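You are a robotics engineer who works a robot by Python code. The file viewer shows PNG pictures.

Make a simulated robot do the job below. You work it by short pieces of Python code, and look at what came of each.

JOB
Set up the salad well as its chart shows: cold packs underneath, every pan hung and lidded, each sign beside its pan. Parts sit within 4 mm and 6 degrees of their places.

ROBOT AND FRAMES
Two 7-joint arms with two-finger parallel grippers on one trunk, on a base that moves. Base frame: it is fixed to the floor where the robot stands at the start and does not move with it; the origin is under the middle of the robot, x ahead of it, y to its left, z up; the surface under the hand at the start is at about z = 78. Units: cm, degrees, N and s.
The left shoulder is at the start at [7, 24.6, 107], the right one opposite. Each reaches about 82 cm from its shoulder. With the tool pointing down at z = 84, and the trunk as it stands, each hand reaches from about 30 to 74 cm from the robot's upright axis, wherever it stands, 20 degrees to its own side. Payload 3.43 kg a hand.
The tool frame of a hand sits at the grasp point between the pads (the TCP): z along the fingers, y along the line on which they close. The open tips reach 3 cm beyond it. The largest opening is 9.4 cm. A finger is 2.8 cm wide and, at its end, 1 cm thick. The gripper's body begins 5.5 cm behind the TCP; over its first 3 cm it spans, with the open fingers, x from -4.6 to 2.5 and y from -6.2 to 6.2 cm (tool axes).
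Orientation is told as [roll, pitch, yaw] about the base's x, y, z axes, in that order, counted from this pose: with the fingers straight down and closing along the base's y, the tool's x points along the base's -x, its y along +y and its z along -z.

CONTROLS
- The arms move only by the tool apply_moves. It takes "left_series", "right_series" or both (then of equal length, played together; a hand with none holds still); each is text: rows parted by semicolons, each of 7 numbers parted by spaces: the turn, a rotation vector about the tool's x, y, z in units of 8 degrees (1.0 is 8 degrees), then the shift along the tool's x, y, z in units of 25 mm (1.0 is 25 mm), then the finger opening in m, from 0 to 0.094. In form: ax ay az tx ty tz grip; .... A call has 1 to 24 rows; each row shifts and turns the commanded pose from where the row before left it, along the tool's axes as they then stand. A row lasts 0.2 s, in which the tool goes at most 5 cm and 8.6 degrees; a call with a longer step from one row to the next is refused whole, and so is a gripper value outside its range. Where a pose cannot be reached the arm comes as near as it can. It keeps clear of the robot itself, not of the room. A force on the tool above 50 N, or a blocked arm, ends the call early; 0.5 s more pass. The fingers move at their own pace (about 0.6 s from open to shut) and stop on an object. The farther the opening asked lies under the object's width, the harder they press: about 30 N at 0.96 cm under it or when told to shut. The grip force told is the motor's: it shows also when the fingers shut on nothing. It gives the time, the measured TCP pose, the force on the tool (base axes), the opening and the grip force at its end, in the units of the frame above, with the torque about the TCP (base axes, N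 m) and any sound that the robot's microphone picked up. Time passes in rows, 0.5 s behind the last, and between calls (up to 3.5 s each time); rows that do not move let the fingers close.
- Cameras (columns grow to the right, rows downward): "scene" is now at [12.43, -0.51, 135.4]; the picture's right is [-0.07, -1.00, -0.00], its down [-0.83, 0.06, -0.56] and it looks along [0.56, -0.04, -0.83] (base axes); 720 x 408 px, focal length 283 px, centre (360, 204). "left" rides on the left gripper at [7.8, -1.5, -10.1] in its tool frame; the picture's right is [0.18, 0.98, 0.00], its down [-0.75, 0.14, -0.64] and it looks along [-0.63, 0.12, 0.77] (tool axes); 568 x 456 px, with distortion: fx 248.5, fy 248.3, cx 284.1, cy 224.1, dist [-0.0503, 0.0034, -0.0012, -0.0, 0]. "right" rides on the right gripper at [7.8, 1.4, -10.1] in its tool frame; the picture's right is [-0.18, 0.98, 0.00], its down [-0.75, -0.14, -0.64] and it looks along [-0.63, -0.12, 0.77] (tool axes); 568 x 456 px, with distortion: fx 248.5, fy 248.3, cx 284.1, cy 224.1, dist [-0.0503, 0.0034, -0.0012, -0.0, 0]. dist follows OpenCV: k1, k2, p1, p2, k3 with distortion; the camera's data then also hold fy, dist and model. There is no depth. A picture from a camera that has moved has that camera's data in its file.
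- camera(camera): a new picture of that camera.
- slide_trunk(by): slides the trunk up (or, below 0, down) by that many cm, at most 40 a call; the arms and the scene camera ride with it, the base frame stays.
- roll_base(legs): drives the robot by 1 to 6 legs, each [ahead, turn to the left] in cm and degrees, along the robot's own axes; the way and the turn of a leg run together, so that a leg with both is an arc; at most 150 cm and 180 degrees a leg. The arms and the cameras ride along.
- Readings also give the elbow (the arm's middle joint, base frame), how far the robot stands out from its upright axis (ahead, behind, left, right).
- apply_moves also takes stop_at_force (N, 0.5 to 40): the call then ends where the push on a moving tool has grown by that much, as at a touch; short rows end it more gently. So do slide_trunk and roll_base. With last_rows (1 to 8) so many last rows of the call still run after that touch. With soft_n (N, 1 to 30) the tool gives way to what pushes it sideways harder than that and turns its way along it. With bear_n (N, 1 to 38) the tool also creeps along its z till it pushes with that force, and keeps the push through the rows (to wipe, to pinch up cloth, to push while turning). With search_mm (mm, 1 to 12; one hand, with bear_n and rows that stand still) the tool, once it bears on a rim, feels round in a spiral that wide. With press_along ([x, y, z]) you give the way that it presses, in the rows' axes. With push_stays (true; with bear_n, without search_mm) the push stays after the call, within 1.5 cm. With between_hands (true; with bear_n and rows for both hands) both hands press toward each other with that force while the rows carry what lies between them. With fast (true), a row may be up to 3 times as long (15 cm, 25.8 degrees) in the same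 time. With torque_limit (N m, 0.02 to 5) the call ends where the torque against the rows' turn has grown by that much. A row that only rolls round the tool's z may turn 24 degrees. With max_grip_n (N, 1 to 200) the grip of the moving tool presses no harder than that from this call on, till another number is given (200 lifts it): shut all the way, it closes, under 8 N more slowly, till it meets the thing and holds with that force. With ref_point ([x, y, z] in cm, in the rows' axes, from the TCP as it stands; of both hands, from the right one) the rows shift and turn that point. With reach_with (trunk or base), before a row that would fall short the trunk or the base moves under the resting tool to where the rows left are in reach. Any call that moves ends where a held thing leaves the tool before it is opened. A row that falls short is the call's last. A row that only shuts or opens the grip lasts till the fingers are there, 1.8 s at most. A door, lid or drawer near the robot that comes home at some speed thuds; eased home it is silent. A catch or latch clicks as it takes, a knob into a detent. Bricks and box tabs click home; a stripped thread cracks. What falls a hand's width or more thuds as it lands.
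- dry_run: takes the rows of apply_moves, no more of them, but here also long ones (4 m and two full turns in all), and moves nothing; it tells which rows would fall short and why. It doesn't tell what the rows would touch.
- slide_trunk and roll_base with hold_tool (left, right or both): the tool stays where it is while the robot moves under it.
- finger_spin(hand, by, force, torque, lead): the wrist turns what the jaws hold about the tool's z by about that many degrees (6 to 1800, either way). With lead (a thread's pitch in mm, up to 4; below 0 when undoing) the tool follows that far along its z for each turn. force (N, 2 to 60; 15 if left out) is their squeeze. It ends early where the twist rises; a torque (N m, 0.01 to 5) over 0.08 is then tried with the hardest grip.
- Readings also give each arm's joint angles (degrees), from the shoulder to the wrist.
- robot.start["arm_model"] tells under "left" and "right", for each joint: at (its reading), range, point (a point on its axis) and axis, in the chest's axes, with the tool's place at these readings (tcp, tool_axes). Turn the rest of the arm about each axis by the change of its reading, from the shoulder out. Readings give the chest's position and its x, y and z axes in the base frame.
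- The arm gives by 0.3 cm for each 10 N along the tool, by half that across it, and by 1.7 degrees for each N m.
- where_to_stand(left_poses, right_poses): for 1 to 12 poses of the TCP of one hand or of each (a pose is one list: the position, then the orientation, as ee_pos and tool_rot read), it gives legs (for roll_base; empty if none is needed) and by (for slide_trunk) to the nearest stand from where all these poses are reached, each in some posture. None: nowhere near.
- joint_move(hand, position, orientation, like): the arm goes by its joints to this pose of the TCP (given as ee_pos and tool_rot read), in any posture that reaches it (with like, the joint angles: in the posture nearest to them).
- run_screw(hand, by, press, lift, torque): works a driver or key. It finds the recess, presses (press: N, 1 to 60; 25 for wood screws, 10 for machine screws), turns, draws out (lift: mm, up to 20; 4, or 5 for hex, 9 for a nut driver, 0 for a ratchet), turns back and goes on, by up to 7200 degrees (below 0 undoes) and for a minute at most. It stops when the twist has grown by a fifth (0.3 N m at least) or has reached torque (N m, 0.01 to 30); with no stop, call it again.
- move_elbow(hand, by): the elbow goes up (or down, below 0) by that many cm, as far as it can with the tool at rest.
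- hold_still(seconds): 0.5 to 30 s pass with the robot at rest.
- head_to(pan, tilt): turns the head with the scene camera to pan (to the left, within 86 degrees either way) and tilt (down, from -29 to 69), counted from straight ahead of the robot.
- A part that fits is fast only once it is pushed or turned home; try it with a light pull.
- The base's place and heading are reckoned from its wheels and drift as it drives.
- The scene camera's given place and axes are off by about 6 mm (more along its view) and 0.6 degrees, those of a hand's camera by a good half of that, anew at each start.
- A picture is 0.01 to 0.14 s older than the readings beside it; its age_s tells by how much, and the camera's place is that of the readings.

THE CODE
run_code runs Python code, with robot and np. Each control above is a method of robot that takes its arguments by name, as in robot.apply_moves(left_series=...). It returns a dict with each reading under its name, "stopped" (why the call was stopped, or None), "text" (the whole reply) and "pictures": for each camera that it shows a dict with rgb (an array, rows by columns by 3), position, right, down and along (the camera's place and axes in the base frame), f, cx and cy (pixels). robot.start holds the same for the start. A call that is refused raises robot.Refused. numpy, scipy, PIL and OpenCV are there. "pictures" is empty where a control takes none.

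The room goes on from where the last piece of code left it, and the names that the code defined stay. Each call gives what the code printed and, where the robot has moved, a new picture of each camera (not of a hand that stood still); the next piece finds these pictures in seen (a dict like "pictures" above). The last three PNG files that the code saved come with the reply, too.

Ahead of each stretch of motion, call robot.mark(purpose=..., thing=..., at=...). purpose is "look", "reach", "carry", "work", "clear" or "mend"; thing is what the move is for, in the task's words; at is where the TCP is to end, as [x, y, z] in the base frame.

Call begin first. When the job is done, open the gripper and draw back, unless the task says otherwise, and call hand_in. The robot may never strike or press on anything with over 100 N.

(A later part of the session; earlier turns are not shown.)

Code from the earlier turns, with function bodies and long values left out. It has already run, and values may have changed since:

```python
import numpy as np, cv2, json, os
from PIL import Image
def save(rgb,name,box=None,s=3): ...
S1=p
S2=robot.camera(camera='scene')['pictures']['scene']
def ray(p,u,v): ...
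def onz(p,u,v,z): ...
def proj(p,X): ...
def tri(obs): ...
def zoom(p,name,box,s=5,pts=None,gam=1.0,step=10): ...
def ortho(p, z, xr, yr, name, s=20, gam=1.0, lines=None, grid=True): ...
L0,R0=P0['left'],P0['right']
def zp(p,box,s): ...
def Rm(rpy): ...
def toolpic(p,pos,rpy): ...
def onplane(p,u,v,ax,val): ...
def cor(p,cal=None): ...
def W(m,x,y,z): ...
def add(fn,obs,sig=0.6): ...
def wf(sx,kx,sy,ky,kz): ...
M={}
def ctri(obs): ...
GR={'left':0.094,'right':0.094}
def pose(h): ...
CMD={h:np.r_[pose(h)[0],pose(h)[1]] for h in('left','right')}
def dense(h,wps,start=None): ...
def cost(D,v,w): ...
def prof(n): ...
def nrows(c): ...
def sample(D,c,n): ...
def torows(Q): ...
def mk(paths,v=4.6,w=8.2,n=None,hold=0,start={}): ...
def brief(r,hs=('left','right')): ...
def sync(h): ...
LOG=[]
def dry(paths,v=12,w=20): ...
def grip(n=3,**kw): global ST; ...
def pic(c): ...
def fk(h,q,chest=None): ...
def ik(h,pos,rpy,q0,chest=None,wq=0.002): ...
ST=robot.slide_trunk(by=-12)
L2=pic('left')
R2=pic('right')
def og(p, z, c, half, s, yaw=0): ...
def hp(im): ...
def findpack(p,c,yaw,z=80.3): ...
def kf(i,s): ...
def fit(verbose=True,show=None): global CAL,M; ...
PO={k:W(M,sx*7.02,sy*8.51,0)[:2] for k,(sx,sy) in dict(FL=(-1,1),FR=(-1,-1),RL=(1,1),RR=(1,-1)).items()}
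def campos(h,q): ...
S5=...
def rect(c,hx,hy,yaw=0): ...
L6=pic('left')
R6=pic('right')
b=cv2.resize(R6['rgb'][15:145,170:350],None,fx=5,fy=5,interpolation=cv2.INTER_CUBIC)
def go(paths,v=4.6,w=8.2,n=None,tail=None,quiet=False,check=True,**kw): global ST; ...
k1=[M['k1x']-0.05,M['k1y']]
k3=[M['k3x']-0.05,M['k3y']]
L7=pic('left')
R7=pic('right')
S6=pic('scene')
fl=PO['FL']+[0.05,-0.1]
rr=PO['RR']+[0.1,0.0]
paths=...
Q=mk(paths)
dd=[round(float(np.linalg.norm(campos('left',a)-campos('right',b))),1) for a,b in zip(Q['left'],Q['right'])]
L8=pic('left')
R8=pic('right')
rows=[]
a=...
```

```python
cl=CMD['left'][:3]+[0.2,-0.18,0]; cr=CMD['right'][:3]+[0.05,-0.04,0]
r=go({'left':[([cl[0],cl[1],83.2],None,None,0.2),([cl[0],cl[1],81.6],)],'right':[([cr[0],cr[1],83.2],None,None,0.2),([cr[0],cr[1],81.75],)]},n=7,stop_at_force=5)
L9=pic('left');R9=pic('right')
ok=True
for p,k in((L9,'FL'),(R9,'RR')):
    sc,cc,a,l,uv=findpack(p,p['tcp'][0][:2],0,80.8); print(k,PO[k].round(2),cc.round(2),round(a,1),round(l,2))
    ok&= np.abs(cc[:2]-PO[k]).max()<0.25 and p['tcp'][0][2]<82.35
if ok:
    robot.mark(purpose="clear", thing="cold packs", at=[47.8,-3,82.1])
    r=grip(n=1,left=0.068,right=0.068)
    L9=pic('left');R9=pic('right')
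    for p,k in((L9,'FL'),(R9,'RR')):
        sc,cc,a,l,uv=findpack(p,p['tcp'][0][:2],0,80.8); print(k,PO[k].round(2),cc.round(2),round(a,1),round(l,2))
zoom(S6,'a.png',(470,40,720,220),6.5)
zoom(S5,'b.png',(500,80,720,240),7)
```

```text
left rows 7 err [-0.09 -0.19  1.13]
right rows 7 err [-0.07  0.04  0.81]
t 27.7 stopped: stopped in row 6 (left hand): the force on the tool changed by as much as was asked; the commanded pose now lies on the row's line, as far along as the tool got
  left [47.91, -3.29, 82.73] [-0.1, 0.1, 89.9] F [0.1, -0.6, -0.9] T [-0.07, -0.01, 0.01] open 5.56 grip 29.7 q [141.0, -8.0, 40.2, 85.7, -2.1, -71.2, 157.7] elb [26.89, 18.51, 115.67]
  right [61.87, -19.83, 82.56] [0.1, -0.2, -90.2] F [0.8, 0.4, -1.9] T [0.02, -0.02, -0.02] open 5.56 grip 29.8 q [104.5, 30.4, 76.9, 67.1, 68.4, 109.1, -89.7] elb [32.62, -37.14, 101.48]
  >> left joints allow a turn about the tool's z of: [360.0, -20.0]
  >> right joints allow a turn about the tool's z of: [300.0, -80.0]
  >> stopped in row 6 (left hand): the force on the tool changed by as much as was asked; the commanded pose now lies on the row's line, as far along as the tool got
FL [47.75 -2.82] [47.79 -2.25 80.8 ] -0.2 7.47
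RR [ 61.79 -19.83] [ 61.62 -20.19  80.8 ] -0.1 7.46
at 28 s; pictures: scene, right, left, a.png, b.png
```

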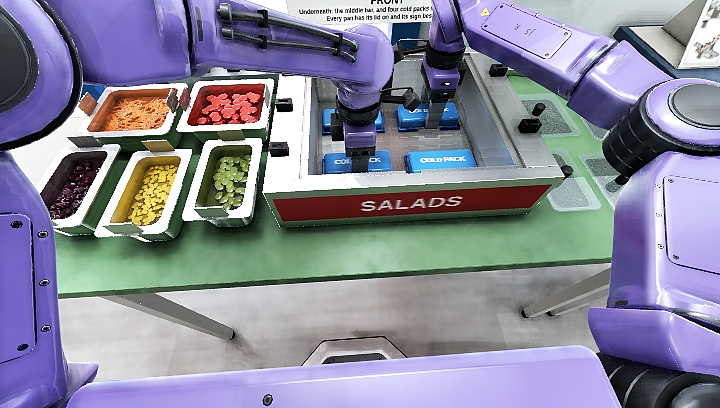

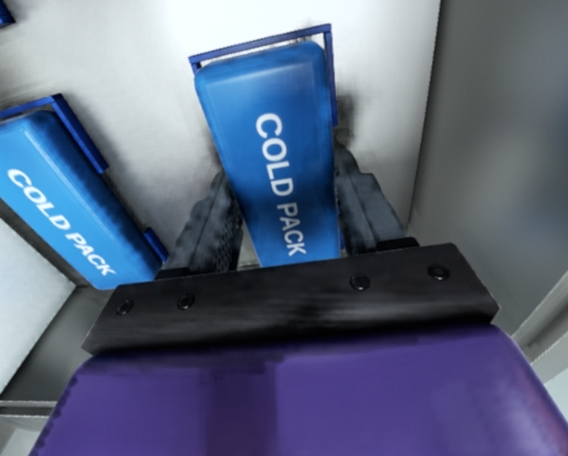

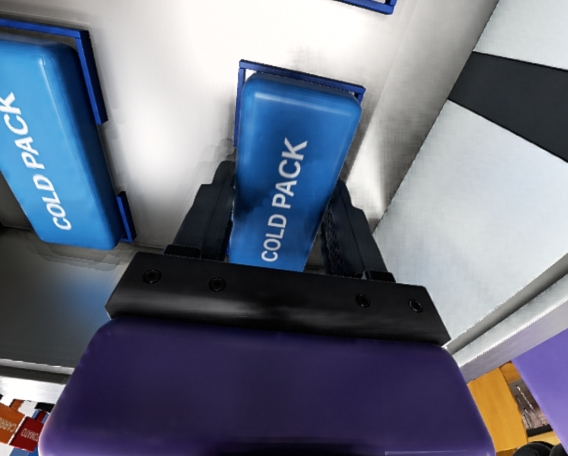

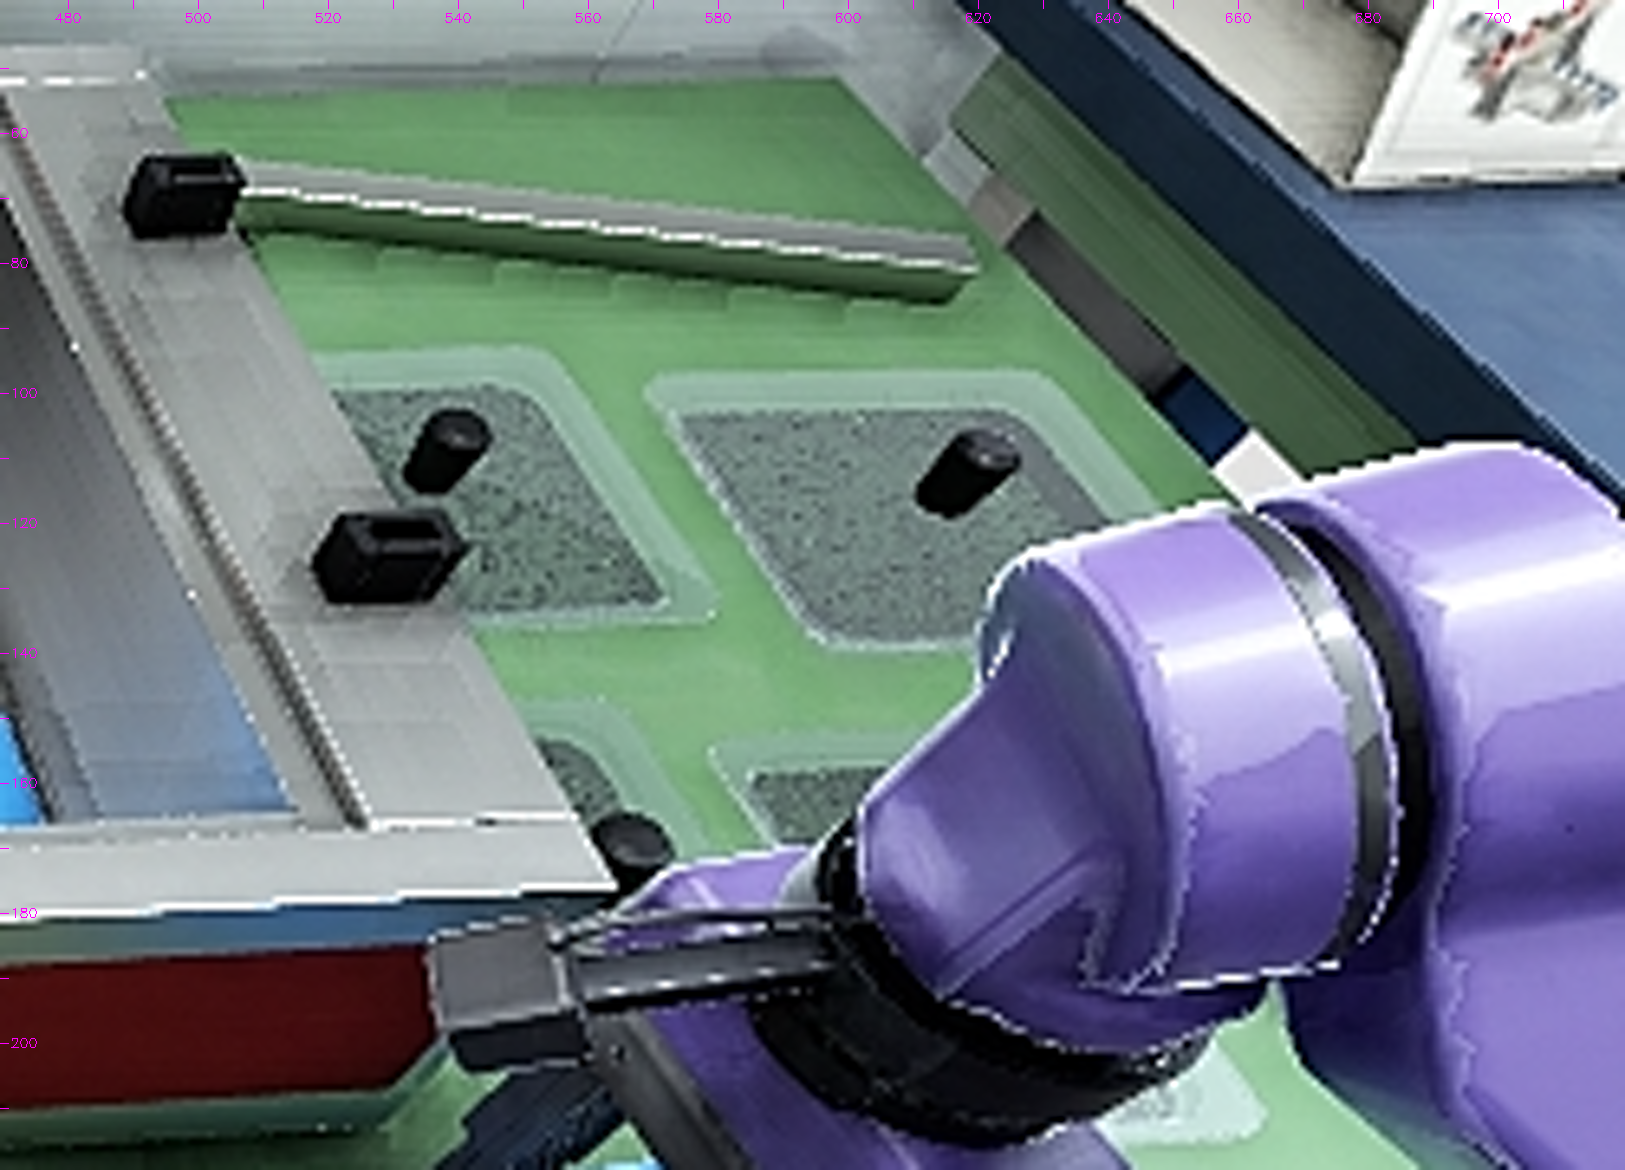

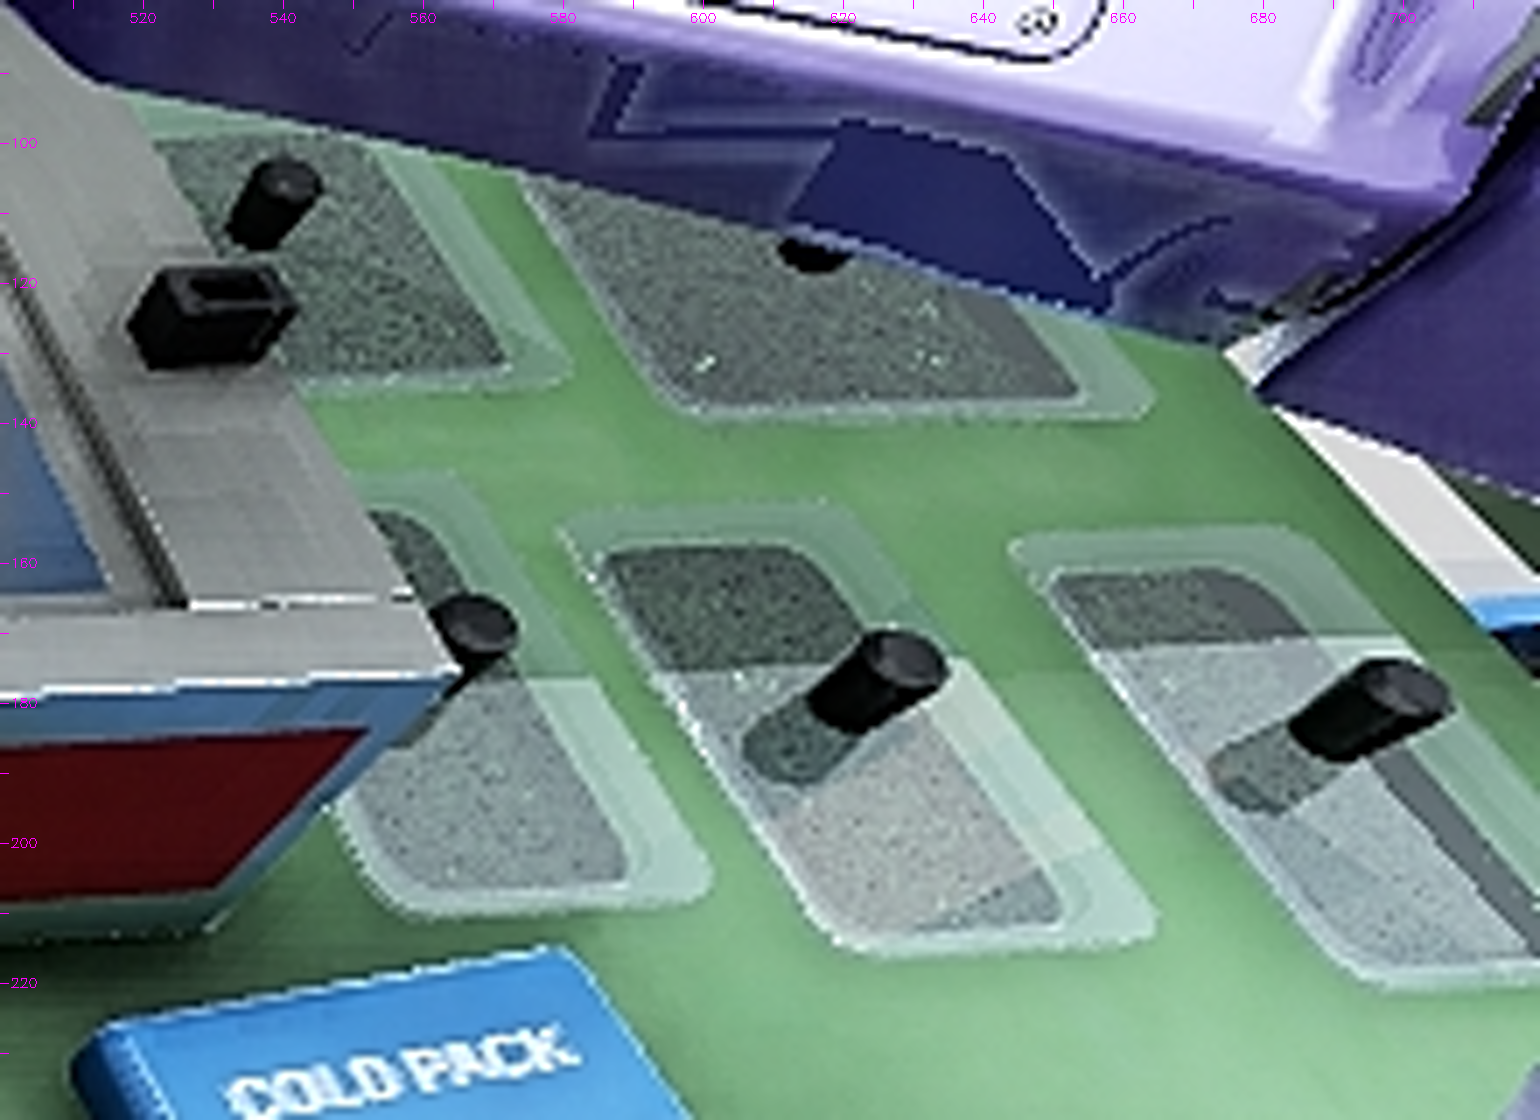

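```python
rows=[]
for p,k,yr in((L9,'FL',(-11,-4)),(R9,'RR',(-18.5,-11.5))):
    c=PO[k]; xr=(round(c[0])-4.5,round(c[0])+4.5)
    sc,cc,a,l,uv=findpack(p,p['tcp'][0][:2],0,81.55); print(k,c.round(2),cc.round(2),round(a,1),round(l,2))
    rows.append(ortho(cor(p),79.15,xr,yr,None,s=100,lines=[rect(c,3.25,6.95)],gam=0.8))
Image.fromarray(np.hstack(rows)).save('a.png')
```

```text
FL [47.75 -2.82] [47.88 -2.81 81.55] -0.2 7.02
RR [ 61.79 -19.83] [ 61.71 -19.7   81.55] -0.1 6.98
at 28 s; pictures: a.png
```

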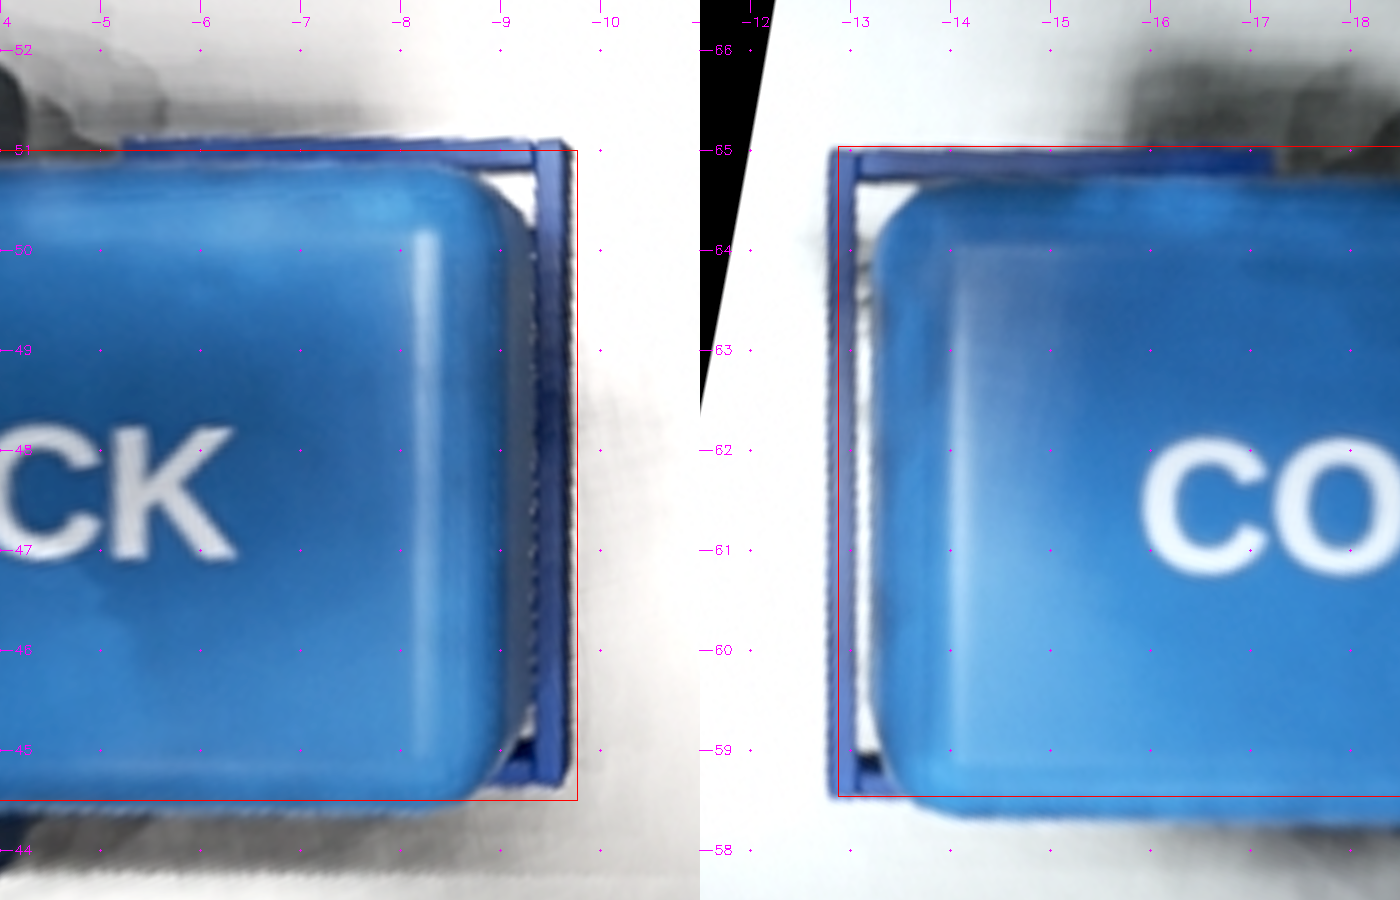

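```python
robot.mark(purpose="carry", thing="cold packs", at=[47.9,-3.1,82.0])
cl=CMD['left'][:3]+[0,0.22,0]; cr=CMD['right'][:3]+[0.0,0,0]
r=go({'left':[([cl[0],cl[1],cl[2]+0.05],None,None,0.02),([cl[0],cl[1],cl[2]-0.9],)],'right':[([cr[0],cr[1],cr[2]-0.85],)]},n=6,stop_at_force=6)
L9=pic('left');R9=pic('right')
ok=True
for p,k in((L9,'FL'),(R9,'RR')):
    sc,cc,a,l,uv=findpack(p,p['tcp'][0][:2],0,80.8); print(k,PO[k].round(2),cc.round(2),round(a,1),round(l,2))
    ok&= np.abs(cc[:2]-PO[k]).max()<0.35 and l<7.15
if ok:
    robot.mark(purpose="clear", thing="cold packs", at=[47.8,-3,82.1])
    r=grip(n=1,left=0.068,right=0.068)
    L9=pic('left');R9=pic('right')
    for p,k in((L9,'FL'),(R9,'RR')):
        sc,cc,a,l,uv=findpack(p,p['tcp'][0][:2],0,80.8); print(k,PO[k].round(2),cc.round(2),round(a,1),round(l,2))
a=cv2.resize(L9['rgb'][30:160,215:395],None,fx=5,fy=5,interpolation=cv2.INTER_CUBIC); b=cv2.resize(R9['rgb'][15:145,170:350],None,fx=5,fy=5,interpolation=cv2.INTER_CUBIC)
Image.fromarray(np.hstack([a,b])).save('c.png')
ortho(cor(S6),80.3,(50,90),(-80,-30),'a.png',s=30)
```

```text
left rows 6 err [0.09 0.2  0.17]
right rows 6 err [-0.05 -0.12  0.4 ]
t 29.6 stopped: stopped in row 6 (right hand): the force on the tool changed by as much as was asked; the commanded pose now lies on the row's line, as far along as the tool got
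  left [48.0, -2.87, 82.0] [-0.1, 0.0, 89.9] F [-0.2, 1.0, -1.9] T [0.0, -0.02, 0.0] open 5.56 grip 29.7 q [140.8, -8.0, 39.6, 86.5, -2.7, -69.8, 157.1] elb [26.48, 18.75, 115.52]
  right [61.82, -19.95, 82.11] [0.0, -0.1, -90.1] F [0.3, -0.3, -2.1] T [-0.02, 0.0, -0.02] open 5.56 grip 30.4 q [104.0, 30.4, 76.8, 67.0, 68.5, 108.5, -89.6] elb [32.79, -36.83, 101.01]
  >> left joints allow a turn about the tool's z of: [360.0, -20.0]
  >> right joints allow a turn about the tool's z of: [300.0, -80.0]
  >> stopped in row 6 (right hand): the force on the tool changed by as much as was asked; the commanded pose now lies on the row's line, as far along as the tool got
FL [47.75 -2.82] [47.81 -2.54 80.8 ] -0.1 7.08
RR [ 61.79 -19.83] [ 61.74 -19.92  80.8 ] 0.0 7.07
t 30.3 stopped: None
  left [47.82, -3.01, 81.99] [-0.1, 0.0, 89.9] F [1.1, 0.0, 0.0] T [0.0, 0.02, 0.03] open 6.86 grip 0.0 q [140.8, -8.1, 39.6, 86.6, -2.7, -69.7, 157.2] elb [26.67, 18.75, 115.65]
  right [61.95, -19.83, 82.2] [0.0, 0.0, -89.9] F [0.8, 0.7, 0.5] T [0.03, 0.0, 0.01] open 6.86 grip 0.1 q [103.9, 30.2, 76.8, 66.8, 68.6, 108.5, -89.6] elb [32.92, -36.67, 100.76]
  >> left joints allow a turn about the tool's z of: [360.0, -20.0]
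  >> right joints allow a turn about the tool's z of: [300.0, -80.0]
FL [47.75 -2.82] [47.77 -2.74 80.8 ] -0.0 6.98
RR [ 61.79 -19.83] [ 61.69 -20.05  80.8 ] -0.0 7.16
at 30 s; pictures: scene, right, left, c.png, a.png
```

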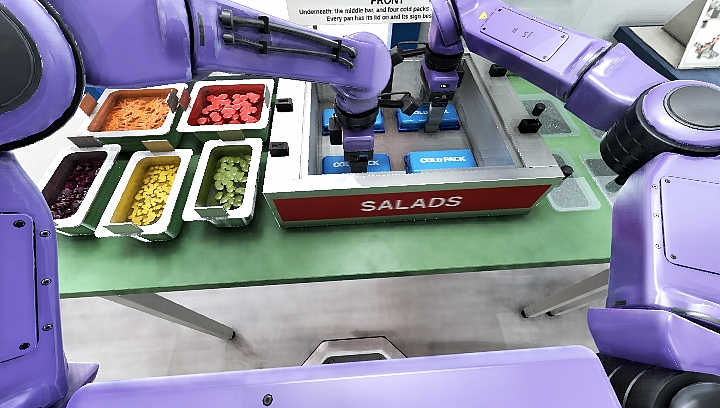

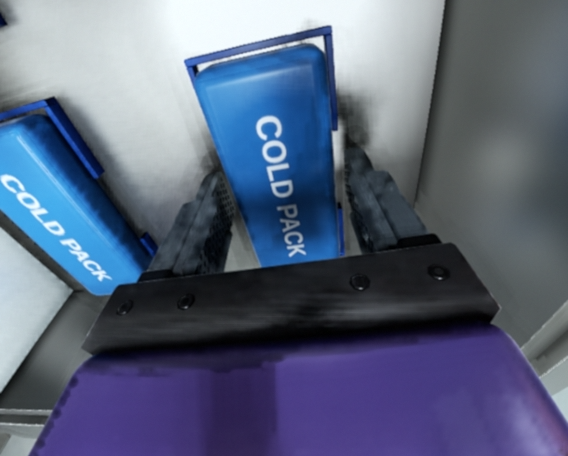

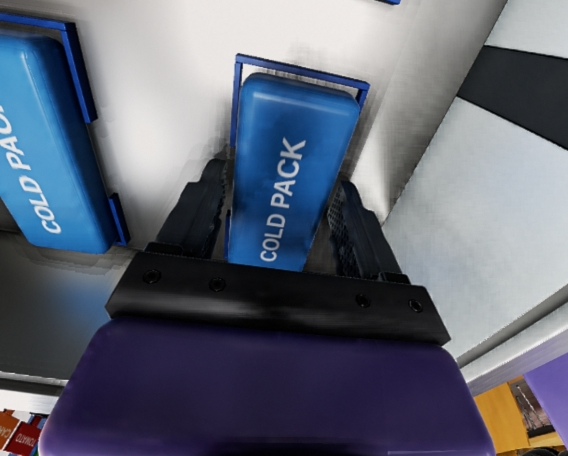

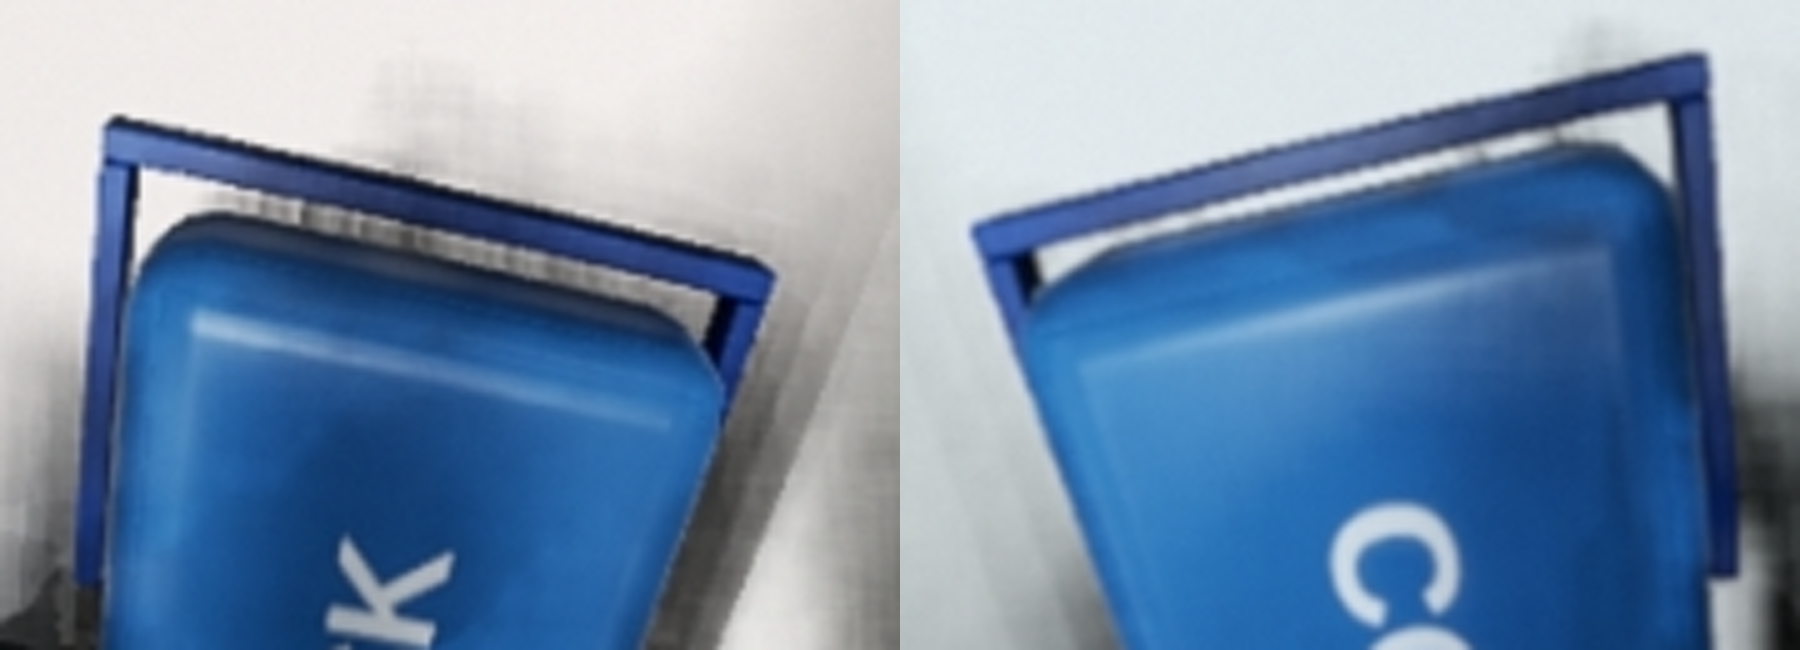

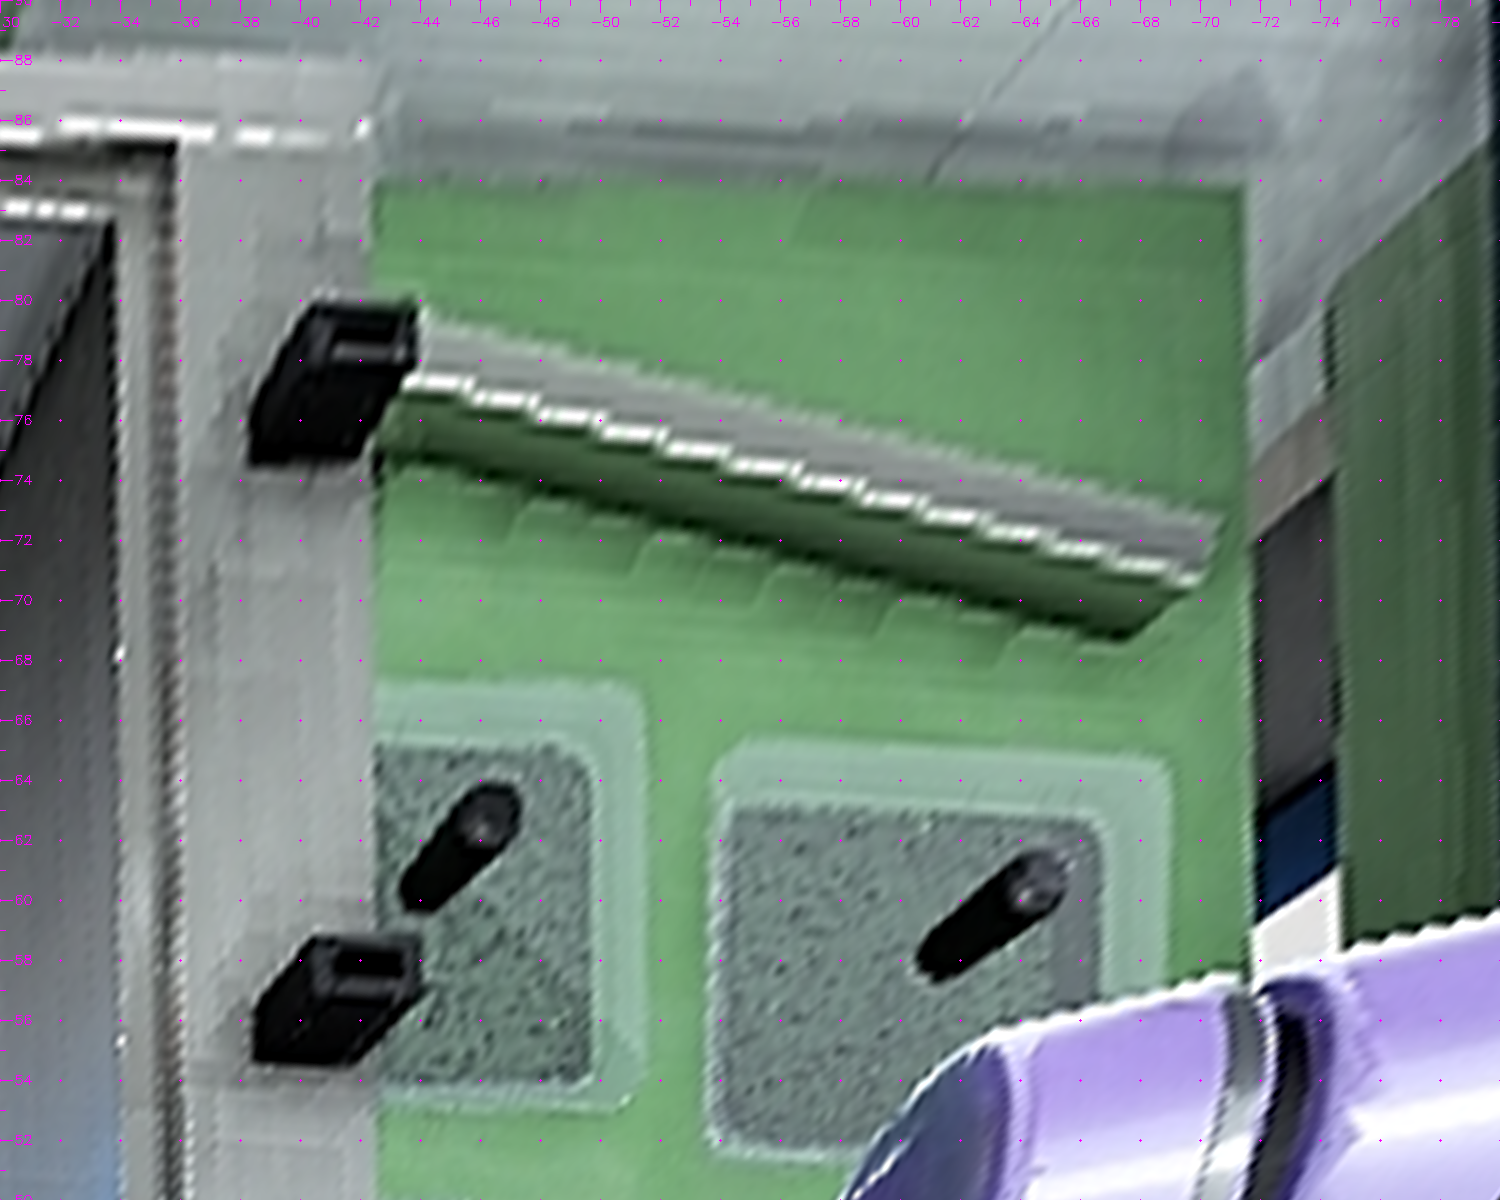

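```python
zoom(L7,'a.png',(330,0,568,456),3.2,gam=0.55)
zoom(L2,'b.png',(330,0,568,456),3.2,gam=0.55)
zoom(R2,'c.png',(0,0,238,456),3.2,gam=0.55)
```

```text
at 30 s; pictures: a.png, b.png, c.png
```

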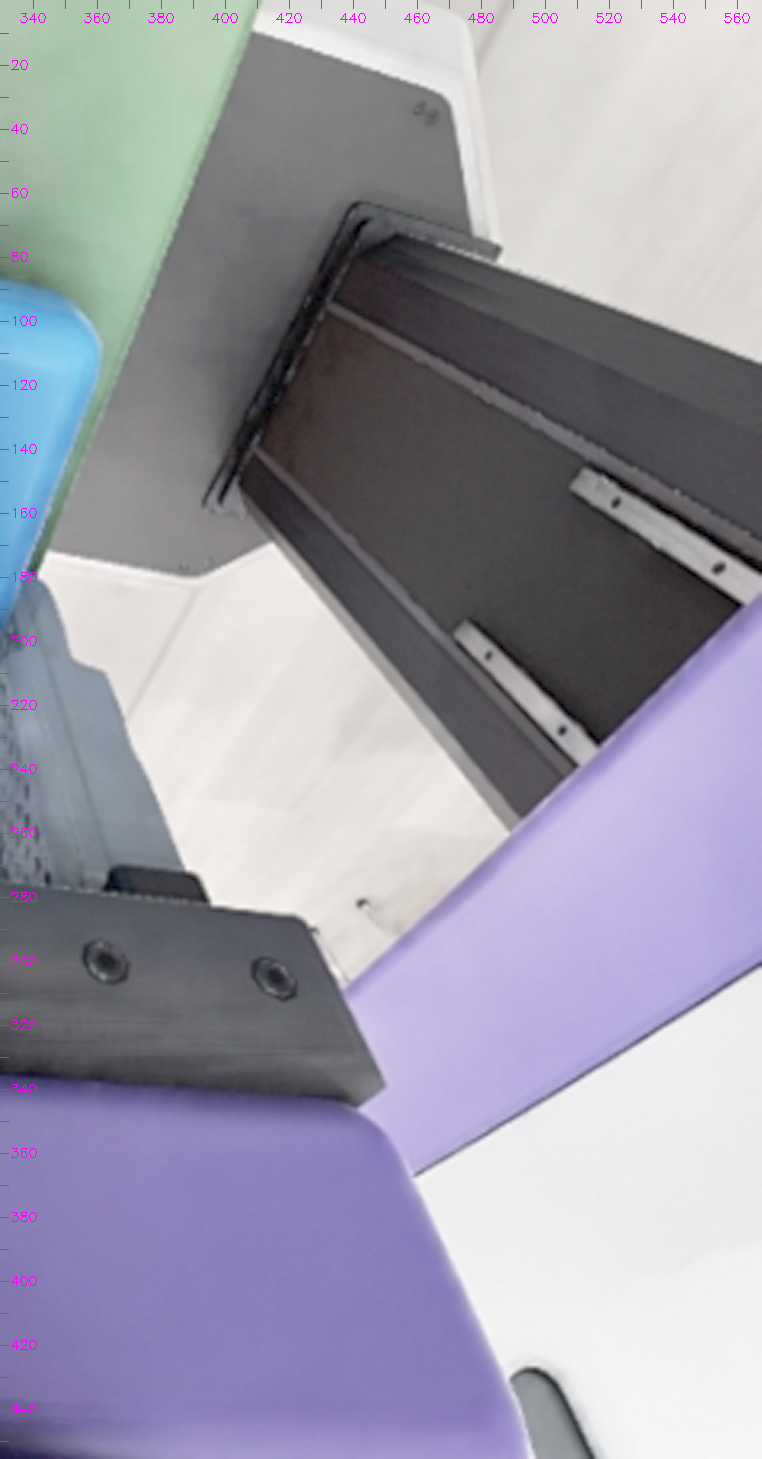

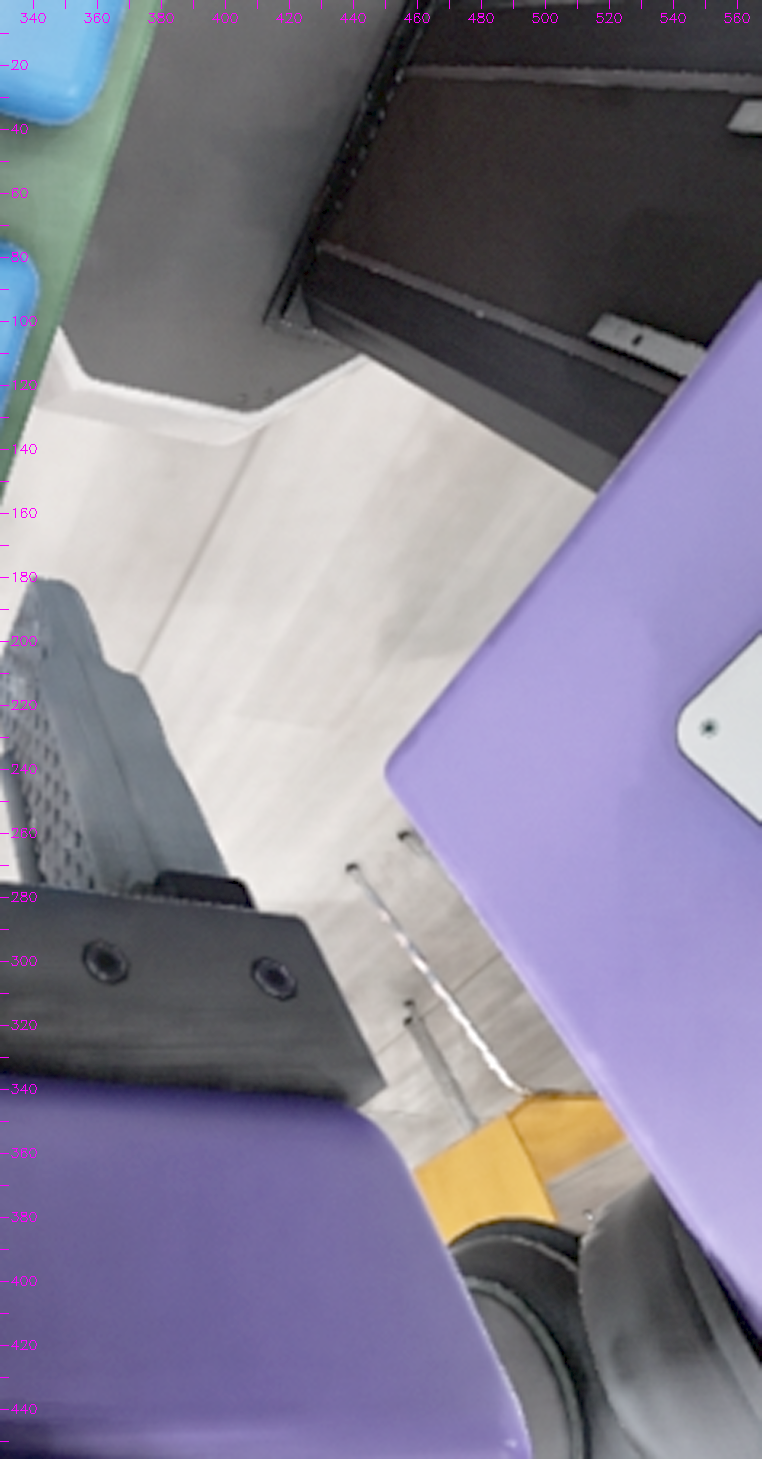

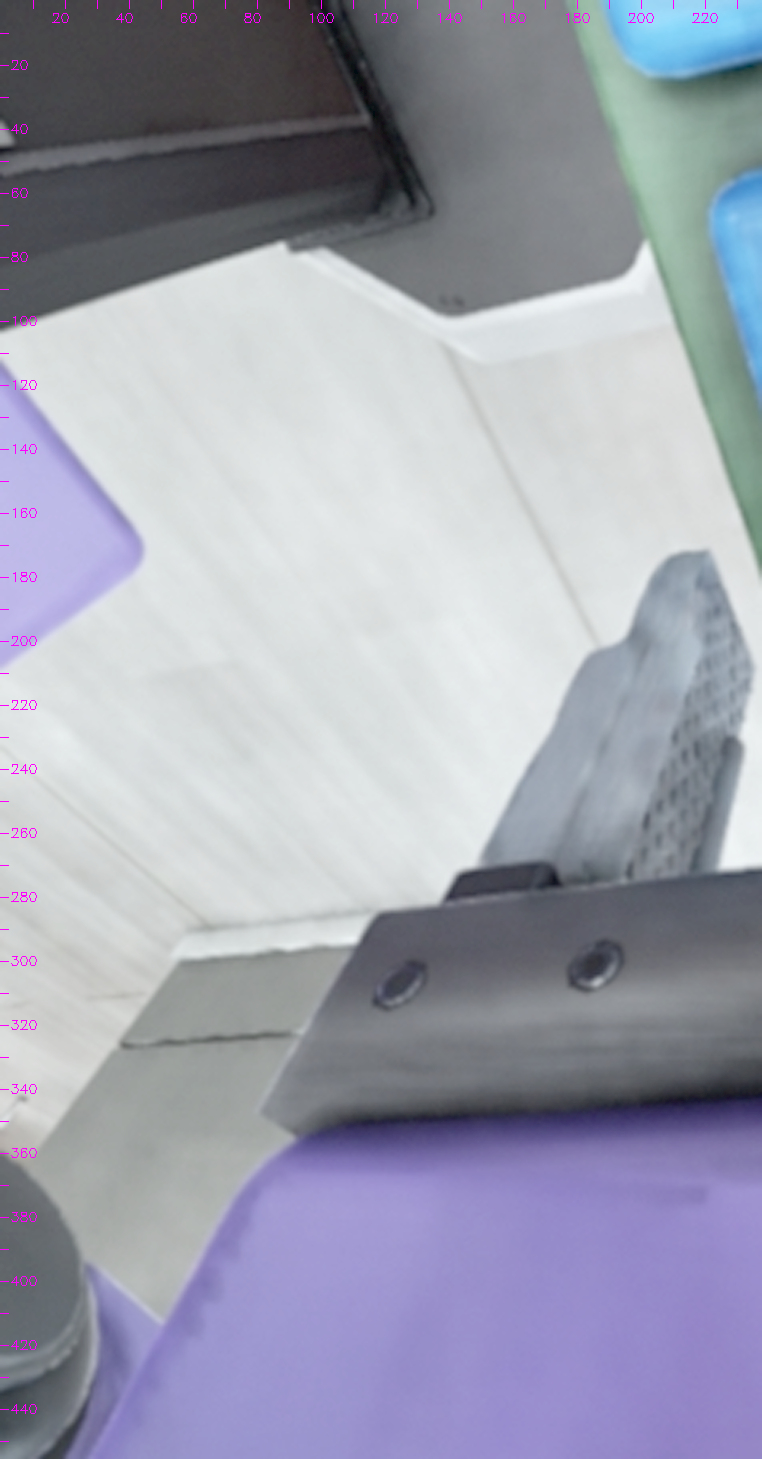

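```python
A=zp(L7,(330,0),3.2);B=zp(L2,(330,0),3.2);C=zp(R2,(0,0),3.2)
print('rail',ctri([A(489,656),B(637,341)]))
print('col foot L',ctri([A(205,505),B(266,322)]),'R',ctri([A(352,205),C(431,212)]))
print('base corner',ctri([A(197,576),B(250,412)]))
# chest corner: ray from L2, plane of the lower edge from L7
o1,d1=ray(cor(L7),*A(345,990)[1:]); _,d2=ray(cor(L7),*A(760,592)[1:]); n=np.cross(d1,d2)
for p,uv in((L2,B(384,767)[1:]),(R2,C(147,550)[1:])):
    o,d=ray(cor(p),*uv); print('chest corner',o+d*((o1-o)@n)/(d@n))
o,d=ray(cor(S6),360,372); print([ (o+d*(z-o[2])/d[2]).round(1) for z in(98,102,106)])
sb=zp(S6,(470,40),6.5)
for z in (79.6,80,80.3): print(z,[onz(cor(S6),*sb(*XY)[1:],z).round(2) for XY in[(977,270),(964,237),(250,190),(238,158)]])
print(onz(cor(S6),*sb(946,304)[1:],78).round(2),onz(cor(S6),*sb(245,228)[1:],78).round(2))
```

```text
rail (array([-5.80857493,  4.66249374, 58.21433625]), [0.05, 0.05])
col foot L (array([-5.39113648, 12.27814852, 24.4397769 ]), [0.0, 0.0]) R (array([-16.68649154, -12.18051981,   4.10381577]), [0.14, 0.14])
base corner (array([-8.67765404, 19.91928067, 23.0959691 ]), [0.19, 0.19])
chest corner [12.77150552 16.13855019 78.8101395 ]
chest corner [ 11.07938007 -16.56170783  77.64757855]
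[array([12.4, -1.1, 98. ]), array([ 12.3,  -1.1, 102. ]), array([ 12.2,  -1. , 106. ])]
79.6 [array([ 71.59, -71.04,  79.6 ]), array([ 73.67, -71.72,  79.6 ]), array([ 78.49, -44.54,  79.6 ]), array([ 80.69, -44.82,  79.6 ])]
80 [array([ 71.04, -70.4 ,  80.  ]), array([ 73.11, -71.07,  80.  ]), array([ 77.87, -44.14,  80.  ]), array([ 80.06, -44.42,  80.  ])]
80.3 [array([ 70.63, -69.92,  80.3 ]), array([ 72.68, -70.58,  80.3 ]), array([ 77.42, -43.84,  80.3 ]), array([ 79.59, -44.11,  80.3 ])]
[ 71.73 -71.14  78.  ] [ 78.36 -45.01  78.  ]
at 30 s; pictures: none, as the robot has not moved
```

```python
robot.mark(purpose="clear", thing="cold packs", at=[61.9,-19.9,94.2])
ST=robot.slide_trunk(by=12); brief(ST); print(ST['chest position'])
sync('left');sync('right')
S8=pic('scene');L10=pic('left');R10=pic('right')
paths={'left':[([47.8,0,97],None,None,3),([44,28,101],[0,0,0],0.02)],
       'right':[([61,-23,97],None,None,3),([59.3,-45,96],[0,0,-104.6],0.045,6),([59.3,-55.9,94],)]}
dry(paths,4.6,8.2)
```

```text
t 32.4 stopped: None
  left [47.84, -3.02, 94.11] [0.0, 0.0, 89.9] F [0.4, 0.4, -0.6] T [-0.04, -0.01, 0.01] open 6.86 grip 0.0 q [140.8, -8.2, 39.5, 86.5, -2.4, -69.8, 157.0] elb [26.83, 18.54, 127.67]
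  right [61.9, -19.93, 94.04] [0.0, 0.0, -89.9] F [0.6, 0.2, 0.2] T [0.0, -0.02, 0.01] open 6.86 grip 0.1 q [103.9, 30.4, 76.8, 67.1, 68.5, 108.5, -89.6] elb [32.83, -37.01, 112.77]
[0.07, 0.04, 107.13]
14 rows: every row is in reach
at 32 s; pictures: scene, right, left
```

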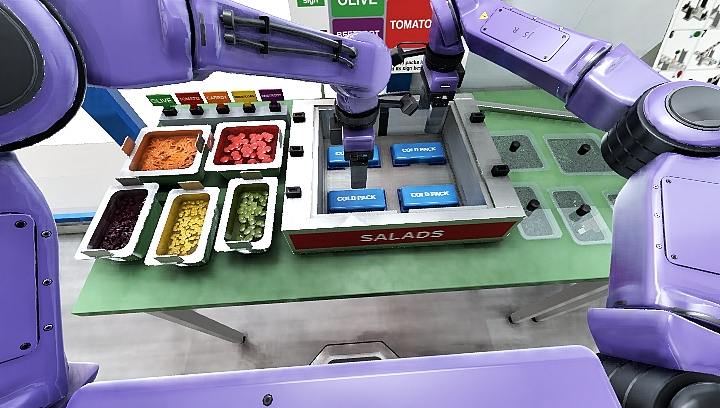

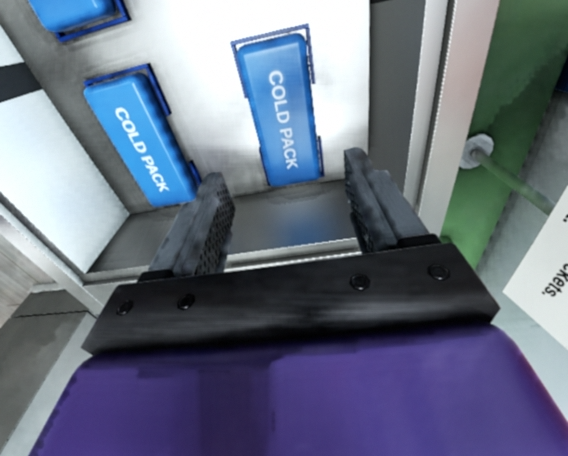

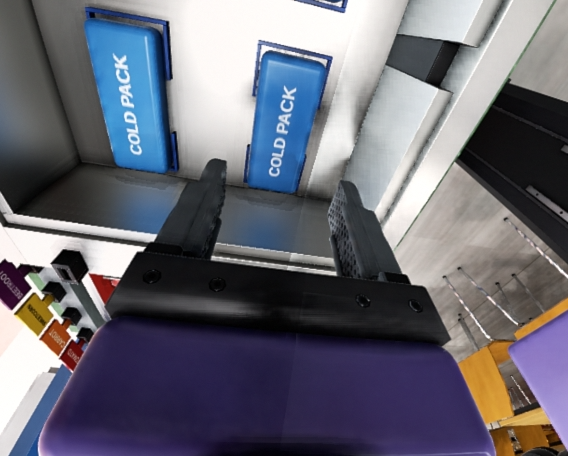

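```python
def plane(p,a,b):
    o,d1=ray(cor(p),*a);_,d2=ray(cor(p),*b); return o,np.cross(d1,d2)
def hit(p,uv,pl):
    o,d=ray(cor(p),*uv); return o+d*((pl[0]-o)@pl[1])/(d@pl[1])
pl=plane(L0,(470,230),(524,298))
print('beam',[hit(S2,uv,pl).round(0) for uv in[(146,126),(104,80),(40,0)]])
print('chart BR',ctri([(S1,435,241),(S2,464.5,69.5),(R10,504,291)]))
print('chart BL',ctri([(S1,285,252),(L0,266,266)]))
print('chart top R',onplane(cor(S1),438,134,0,78))
```

```text
beam [array([73., 51., 82.]), array([74., 54., 95.]), array([ 75.,  53., 111.])]
chart BR (array([ 77.72874816, -32.5351427 ,  92.14318665]), [0.21, 0.05, 0.16])
chart BL (array([85.81308487, 10.6411074 , 86.60485357]), [0.5, 0.5])
chart top R [ 78.         -29.30303775 122.77126605]
at 32 s; pictures: none, as the robot has not moved
```

```python
paths={'left':[([47.8,0,97],None,None,3),([47,42,101],[0,0,0],0.018)],
       'right':[([61,-23,97],None,None,3),([59.6,-45,97],[0,0,-104.6],0.045,6),([59.6,-55.9,96],)]}
robot.mark(purpose="reach", thing="the middle bar", at=[76.8,-55.9,81.4])
r=go(paths)
S9=pic('scene');L11=pic('left');R11=pic('right')
```

```text
left rows 14 err [-0.18  0.1   0.14]
right rows 14 err [-0.25  0.15  0.04]
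t 36.2 stopped: None
  left [46.82, 42.1, 101.14] [0.2, -0.2, 0.4] F [0.3, -0.8, 0.6] T [-0.04, -0.02, 0.02] open 1.8 grip 0.2 q [157.8, 66.6, 29.1, 99.0, -32.0, -111.3, 56.0] elb [14.19, 50.7, 118.16]
  right [59.35, -55.75, 96.04] [0.0, 0.0, -104.6] F [-0.7, 0.5, 0.0] T [0.01, -0.01, 0.01] open 4.57 grip 0.1 q [107.4, 47.2, 64.6, 33.9, 69.4, 113.7, -128.2] elb [27.97, -43.95, 112.37]
  >> left joints allow a turn about the tool's z of: [240.0, -190.0]
  >> right joints allow a turn about the tool's z of: [300.0, -40.0]
at 36 s; pictures: scene, right, left
```

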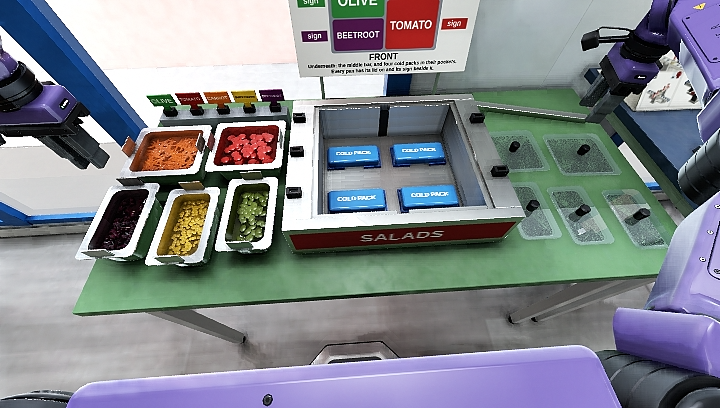

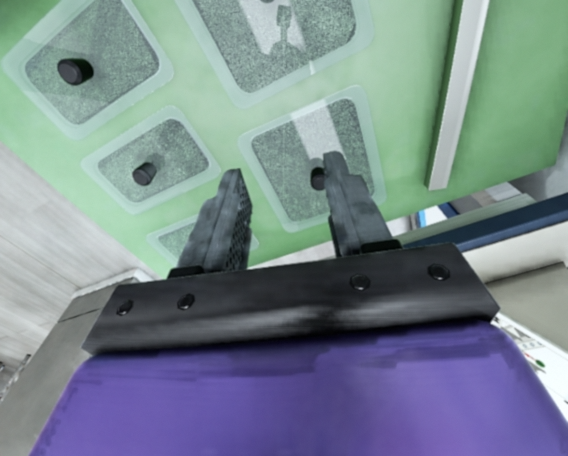

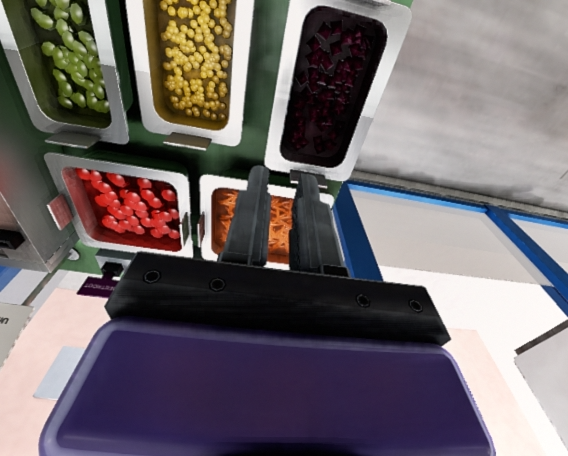

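```python
ST=robot.roll_base(legs=[[17.3,0]]); brief(ST); print(ST['chest position'],ST['chest axes'],ST['robot x, y, heading'])
sync('left');sync('right')
S10=pic('scene');L12=pic('left');R12=pic('right')
```

```text
t 38.3 stopped: None
  left [63.83, 42.17, 101.11] [0.2, -0.3, 0.4] F [-0.2, -0.2, -0.6] T [-0.02, 0.0, 0.01] open 1.8 grip 0.2 q [157.8, 66.5, 29.1, 99.0, -32.0, -111.2, 56.0] elb [31.46, 50.63, 118.03]
  right [76.62, -55.62, 96.15] [0.0, 0.0, -104.6] F [-0.6, 0.3, -0.3] T [0.0, 0.02, 0.0] open 4.57 grip 0.1 q [107.4, 47.2, 64.6, 33.9, 69.4, 113.7, -128.2] elb [45.36, -44.0, 112.37]
[17.26, 0.02, 107.09] [[1.0, 0.0008, 0.0006], [-0.0008, 1.0, 0.0], [-0.0006, 0.0, 1.0]] [17.16, 0.25, 0.2]
at 38 s; pictures: scene, right, left
```

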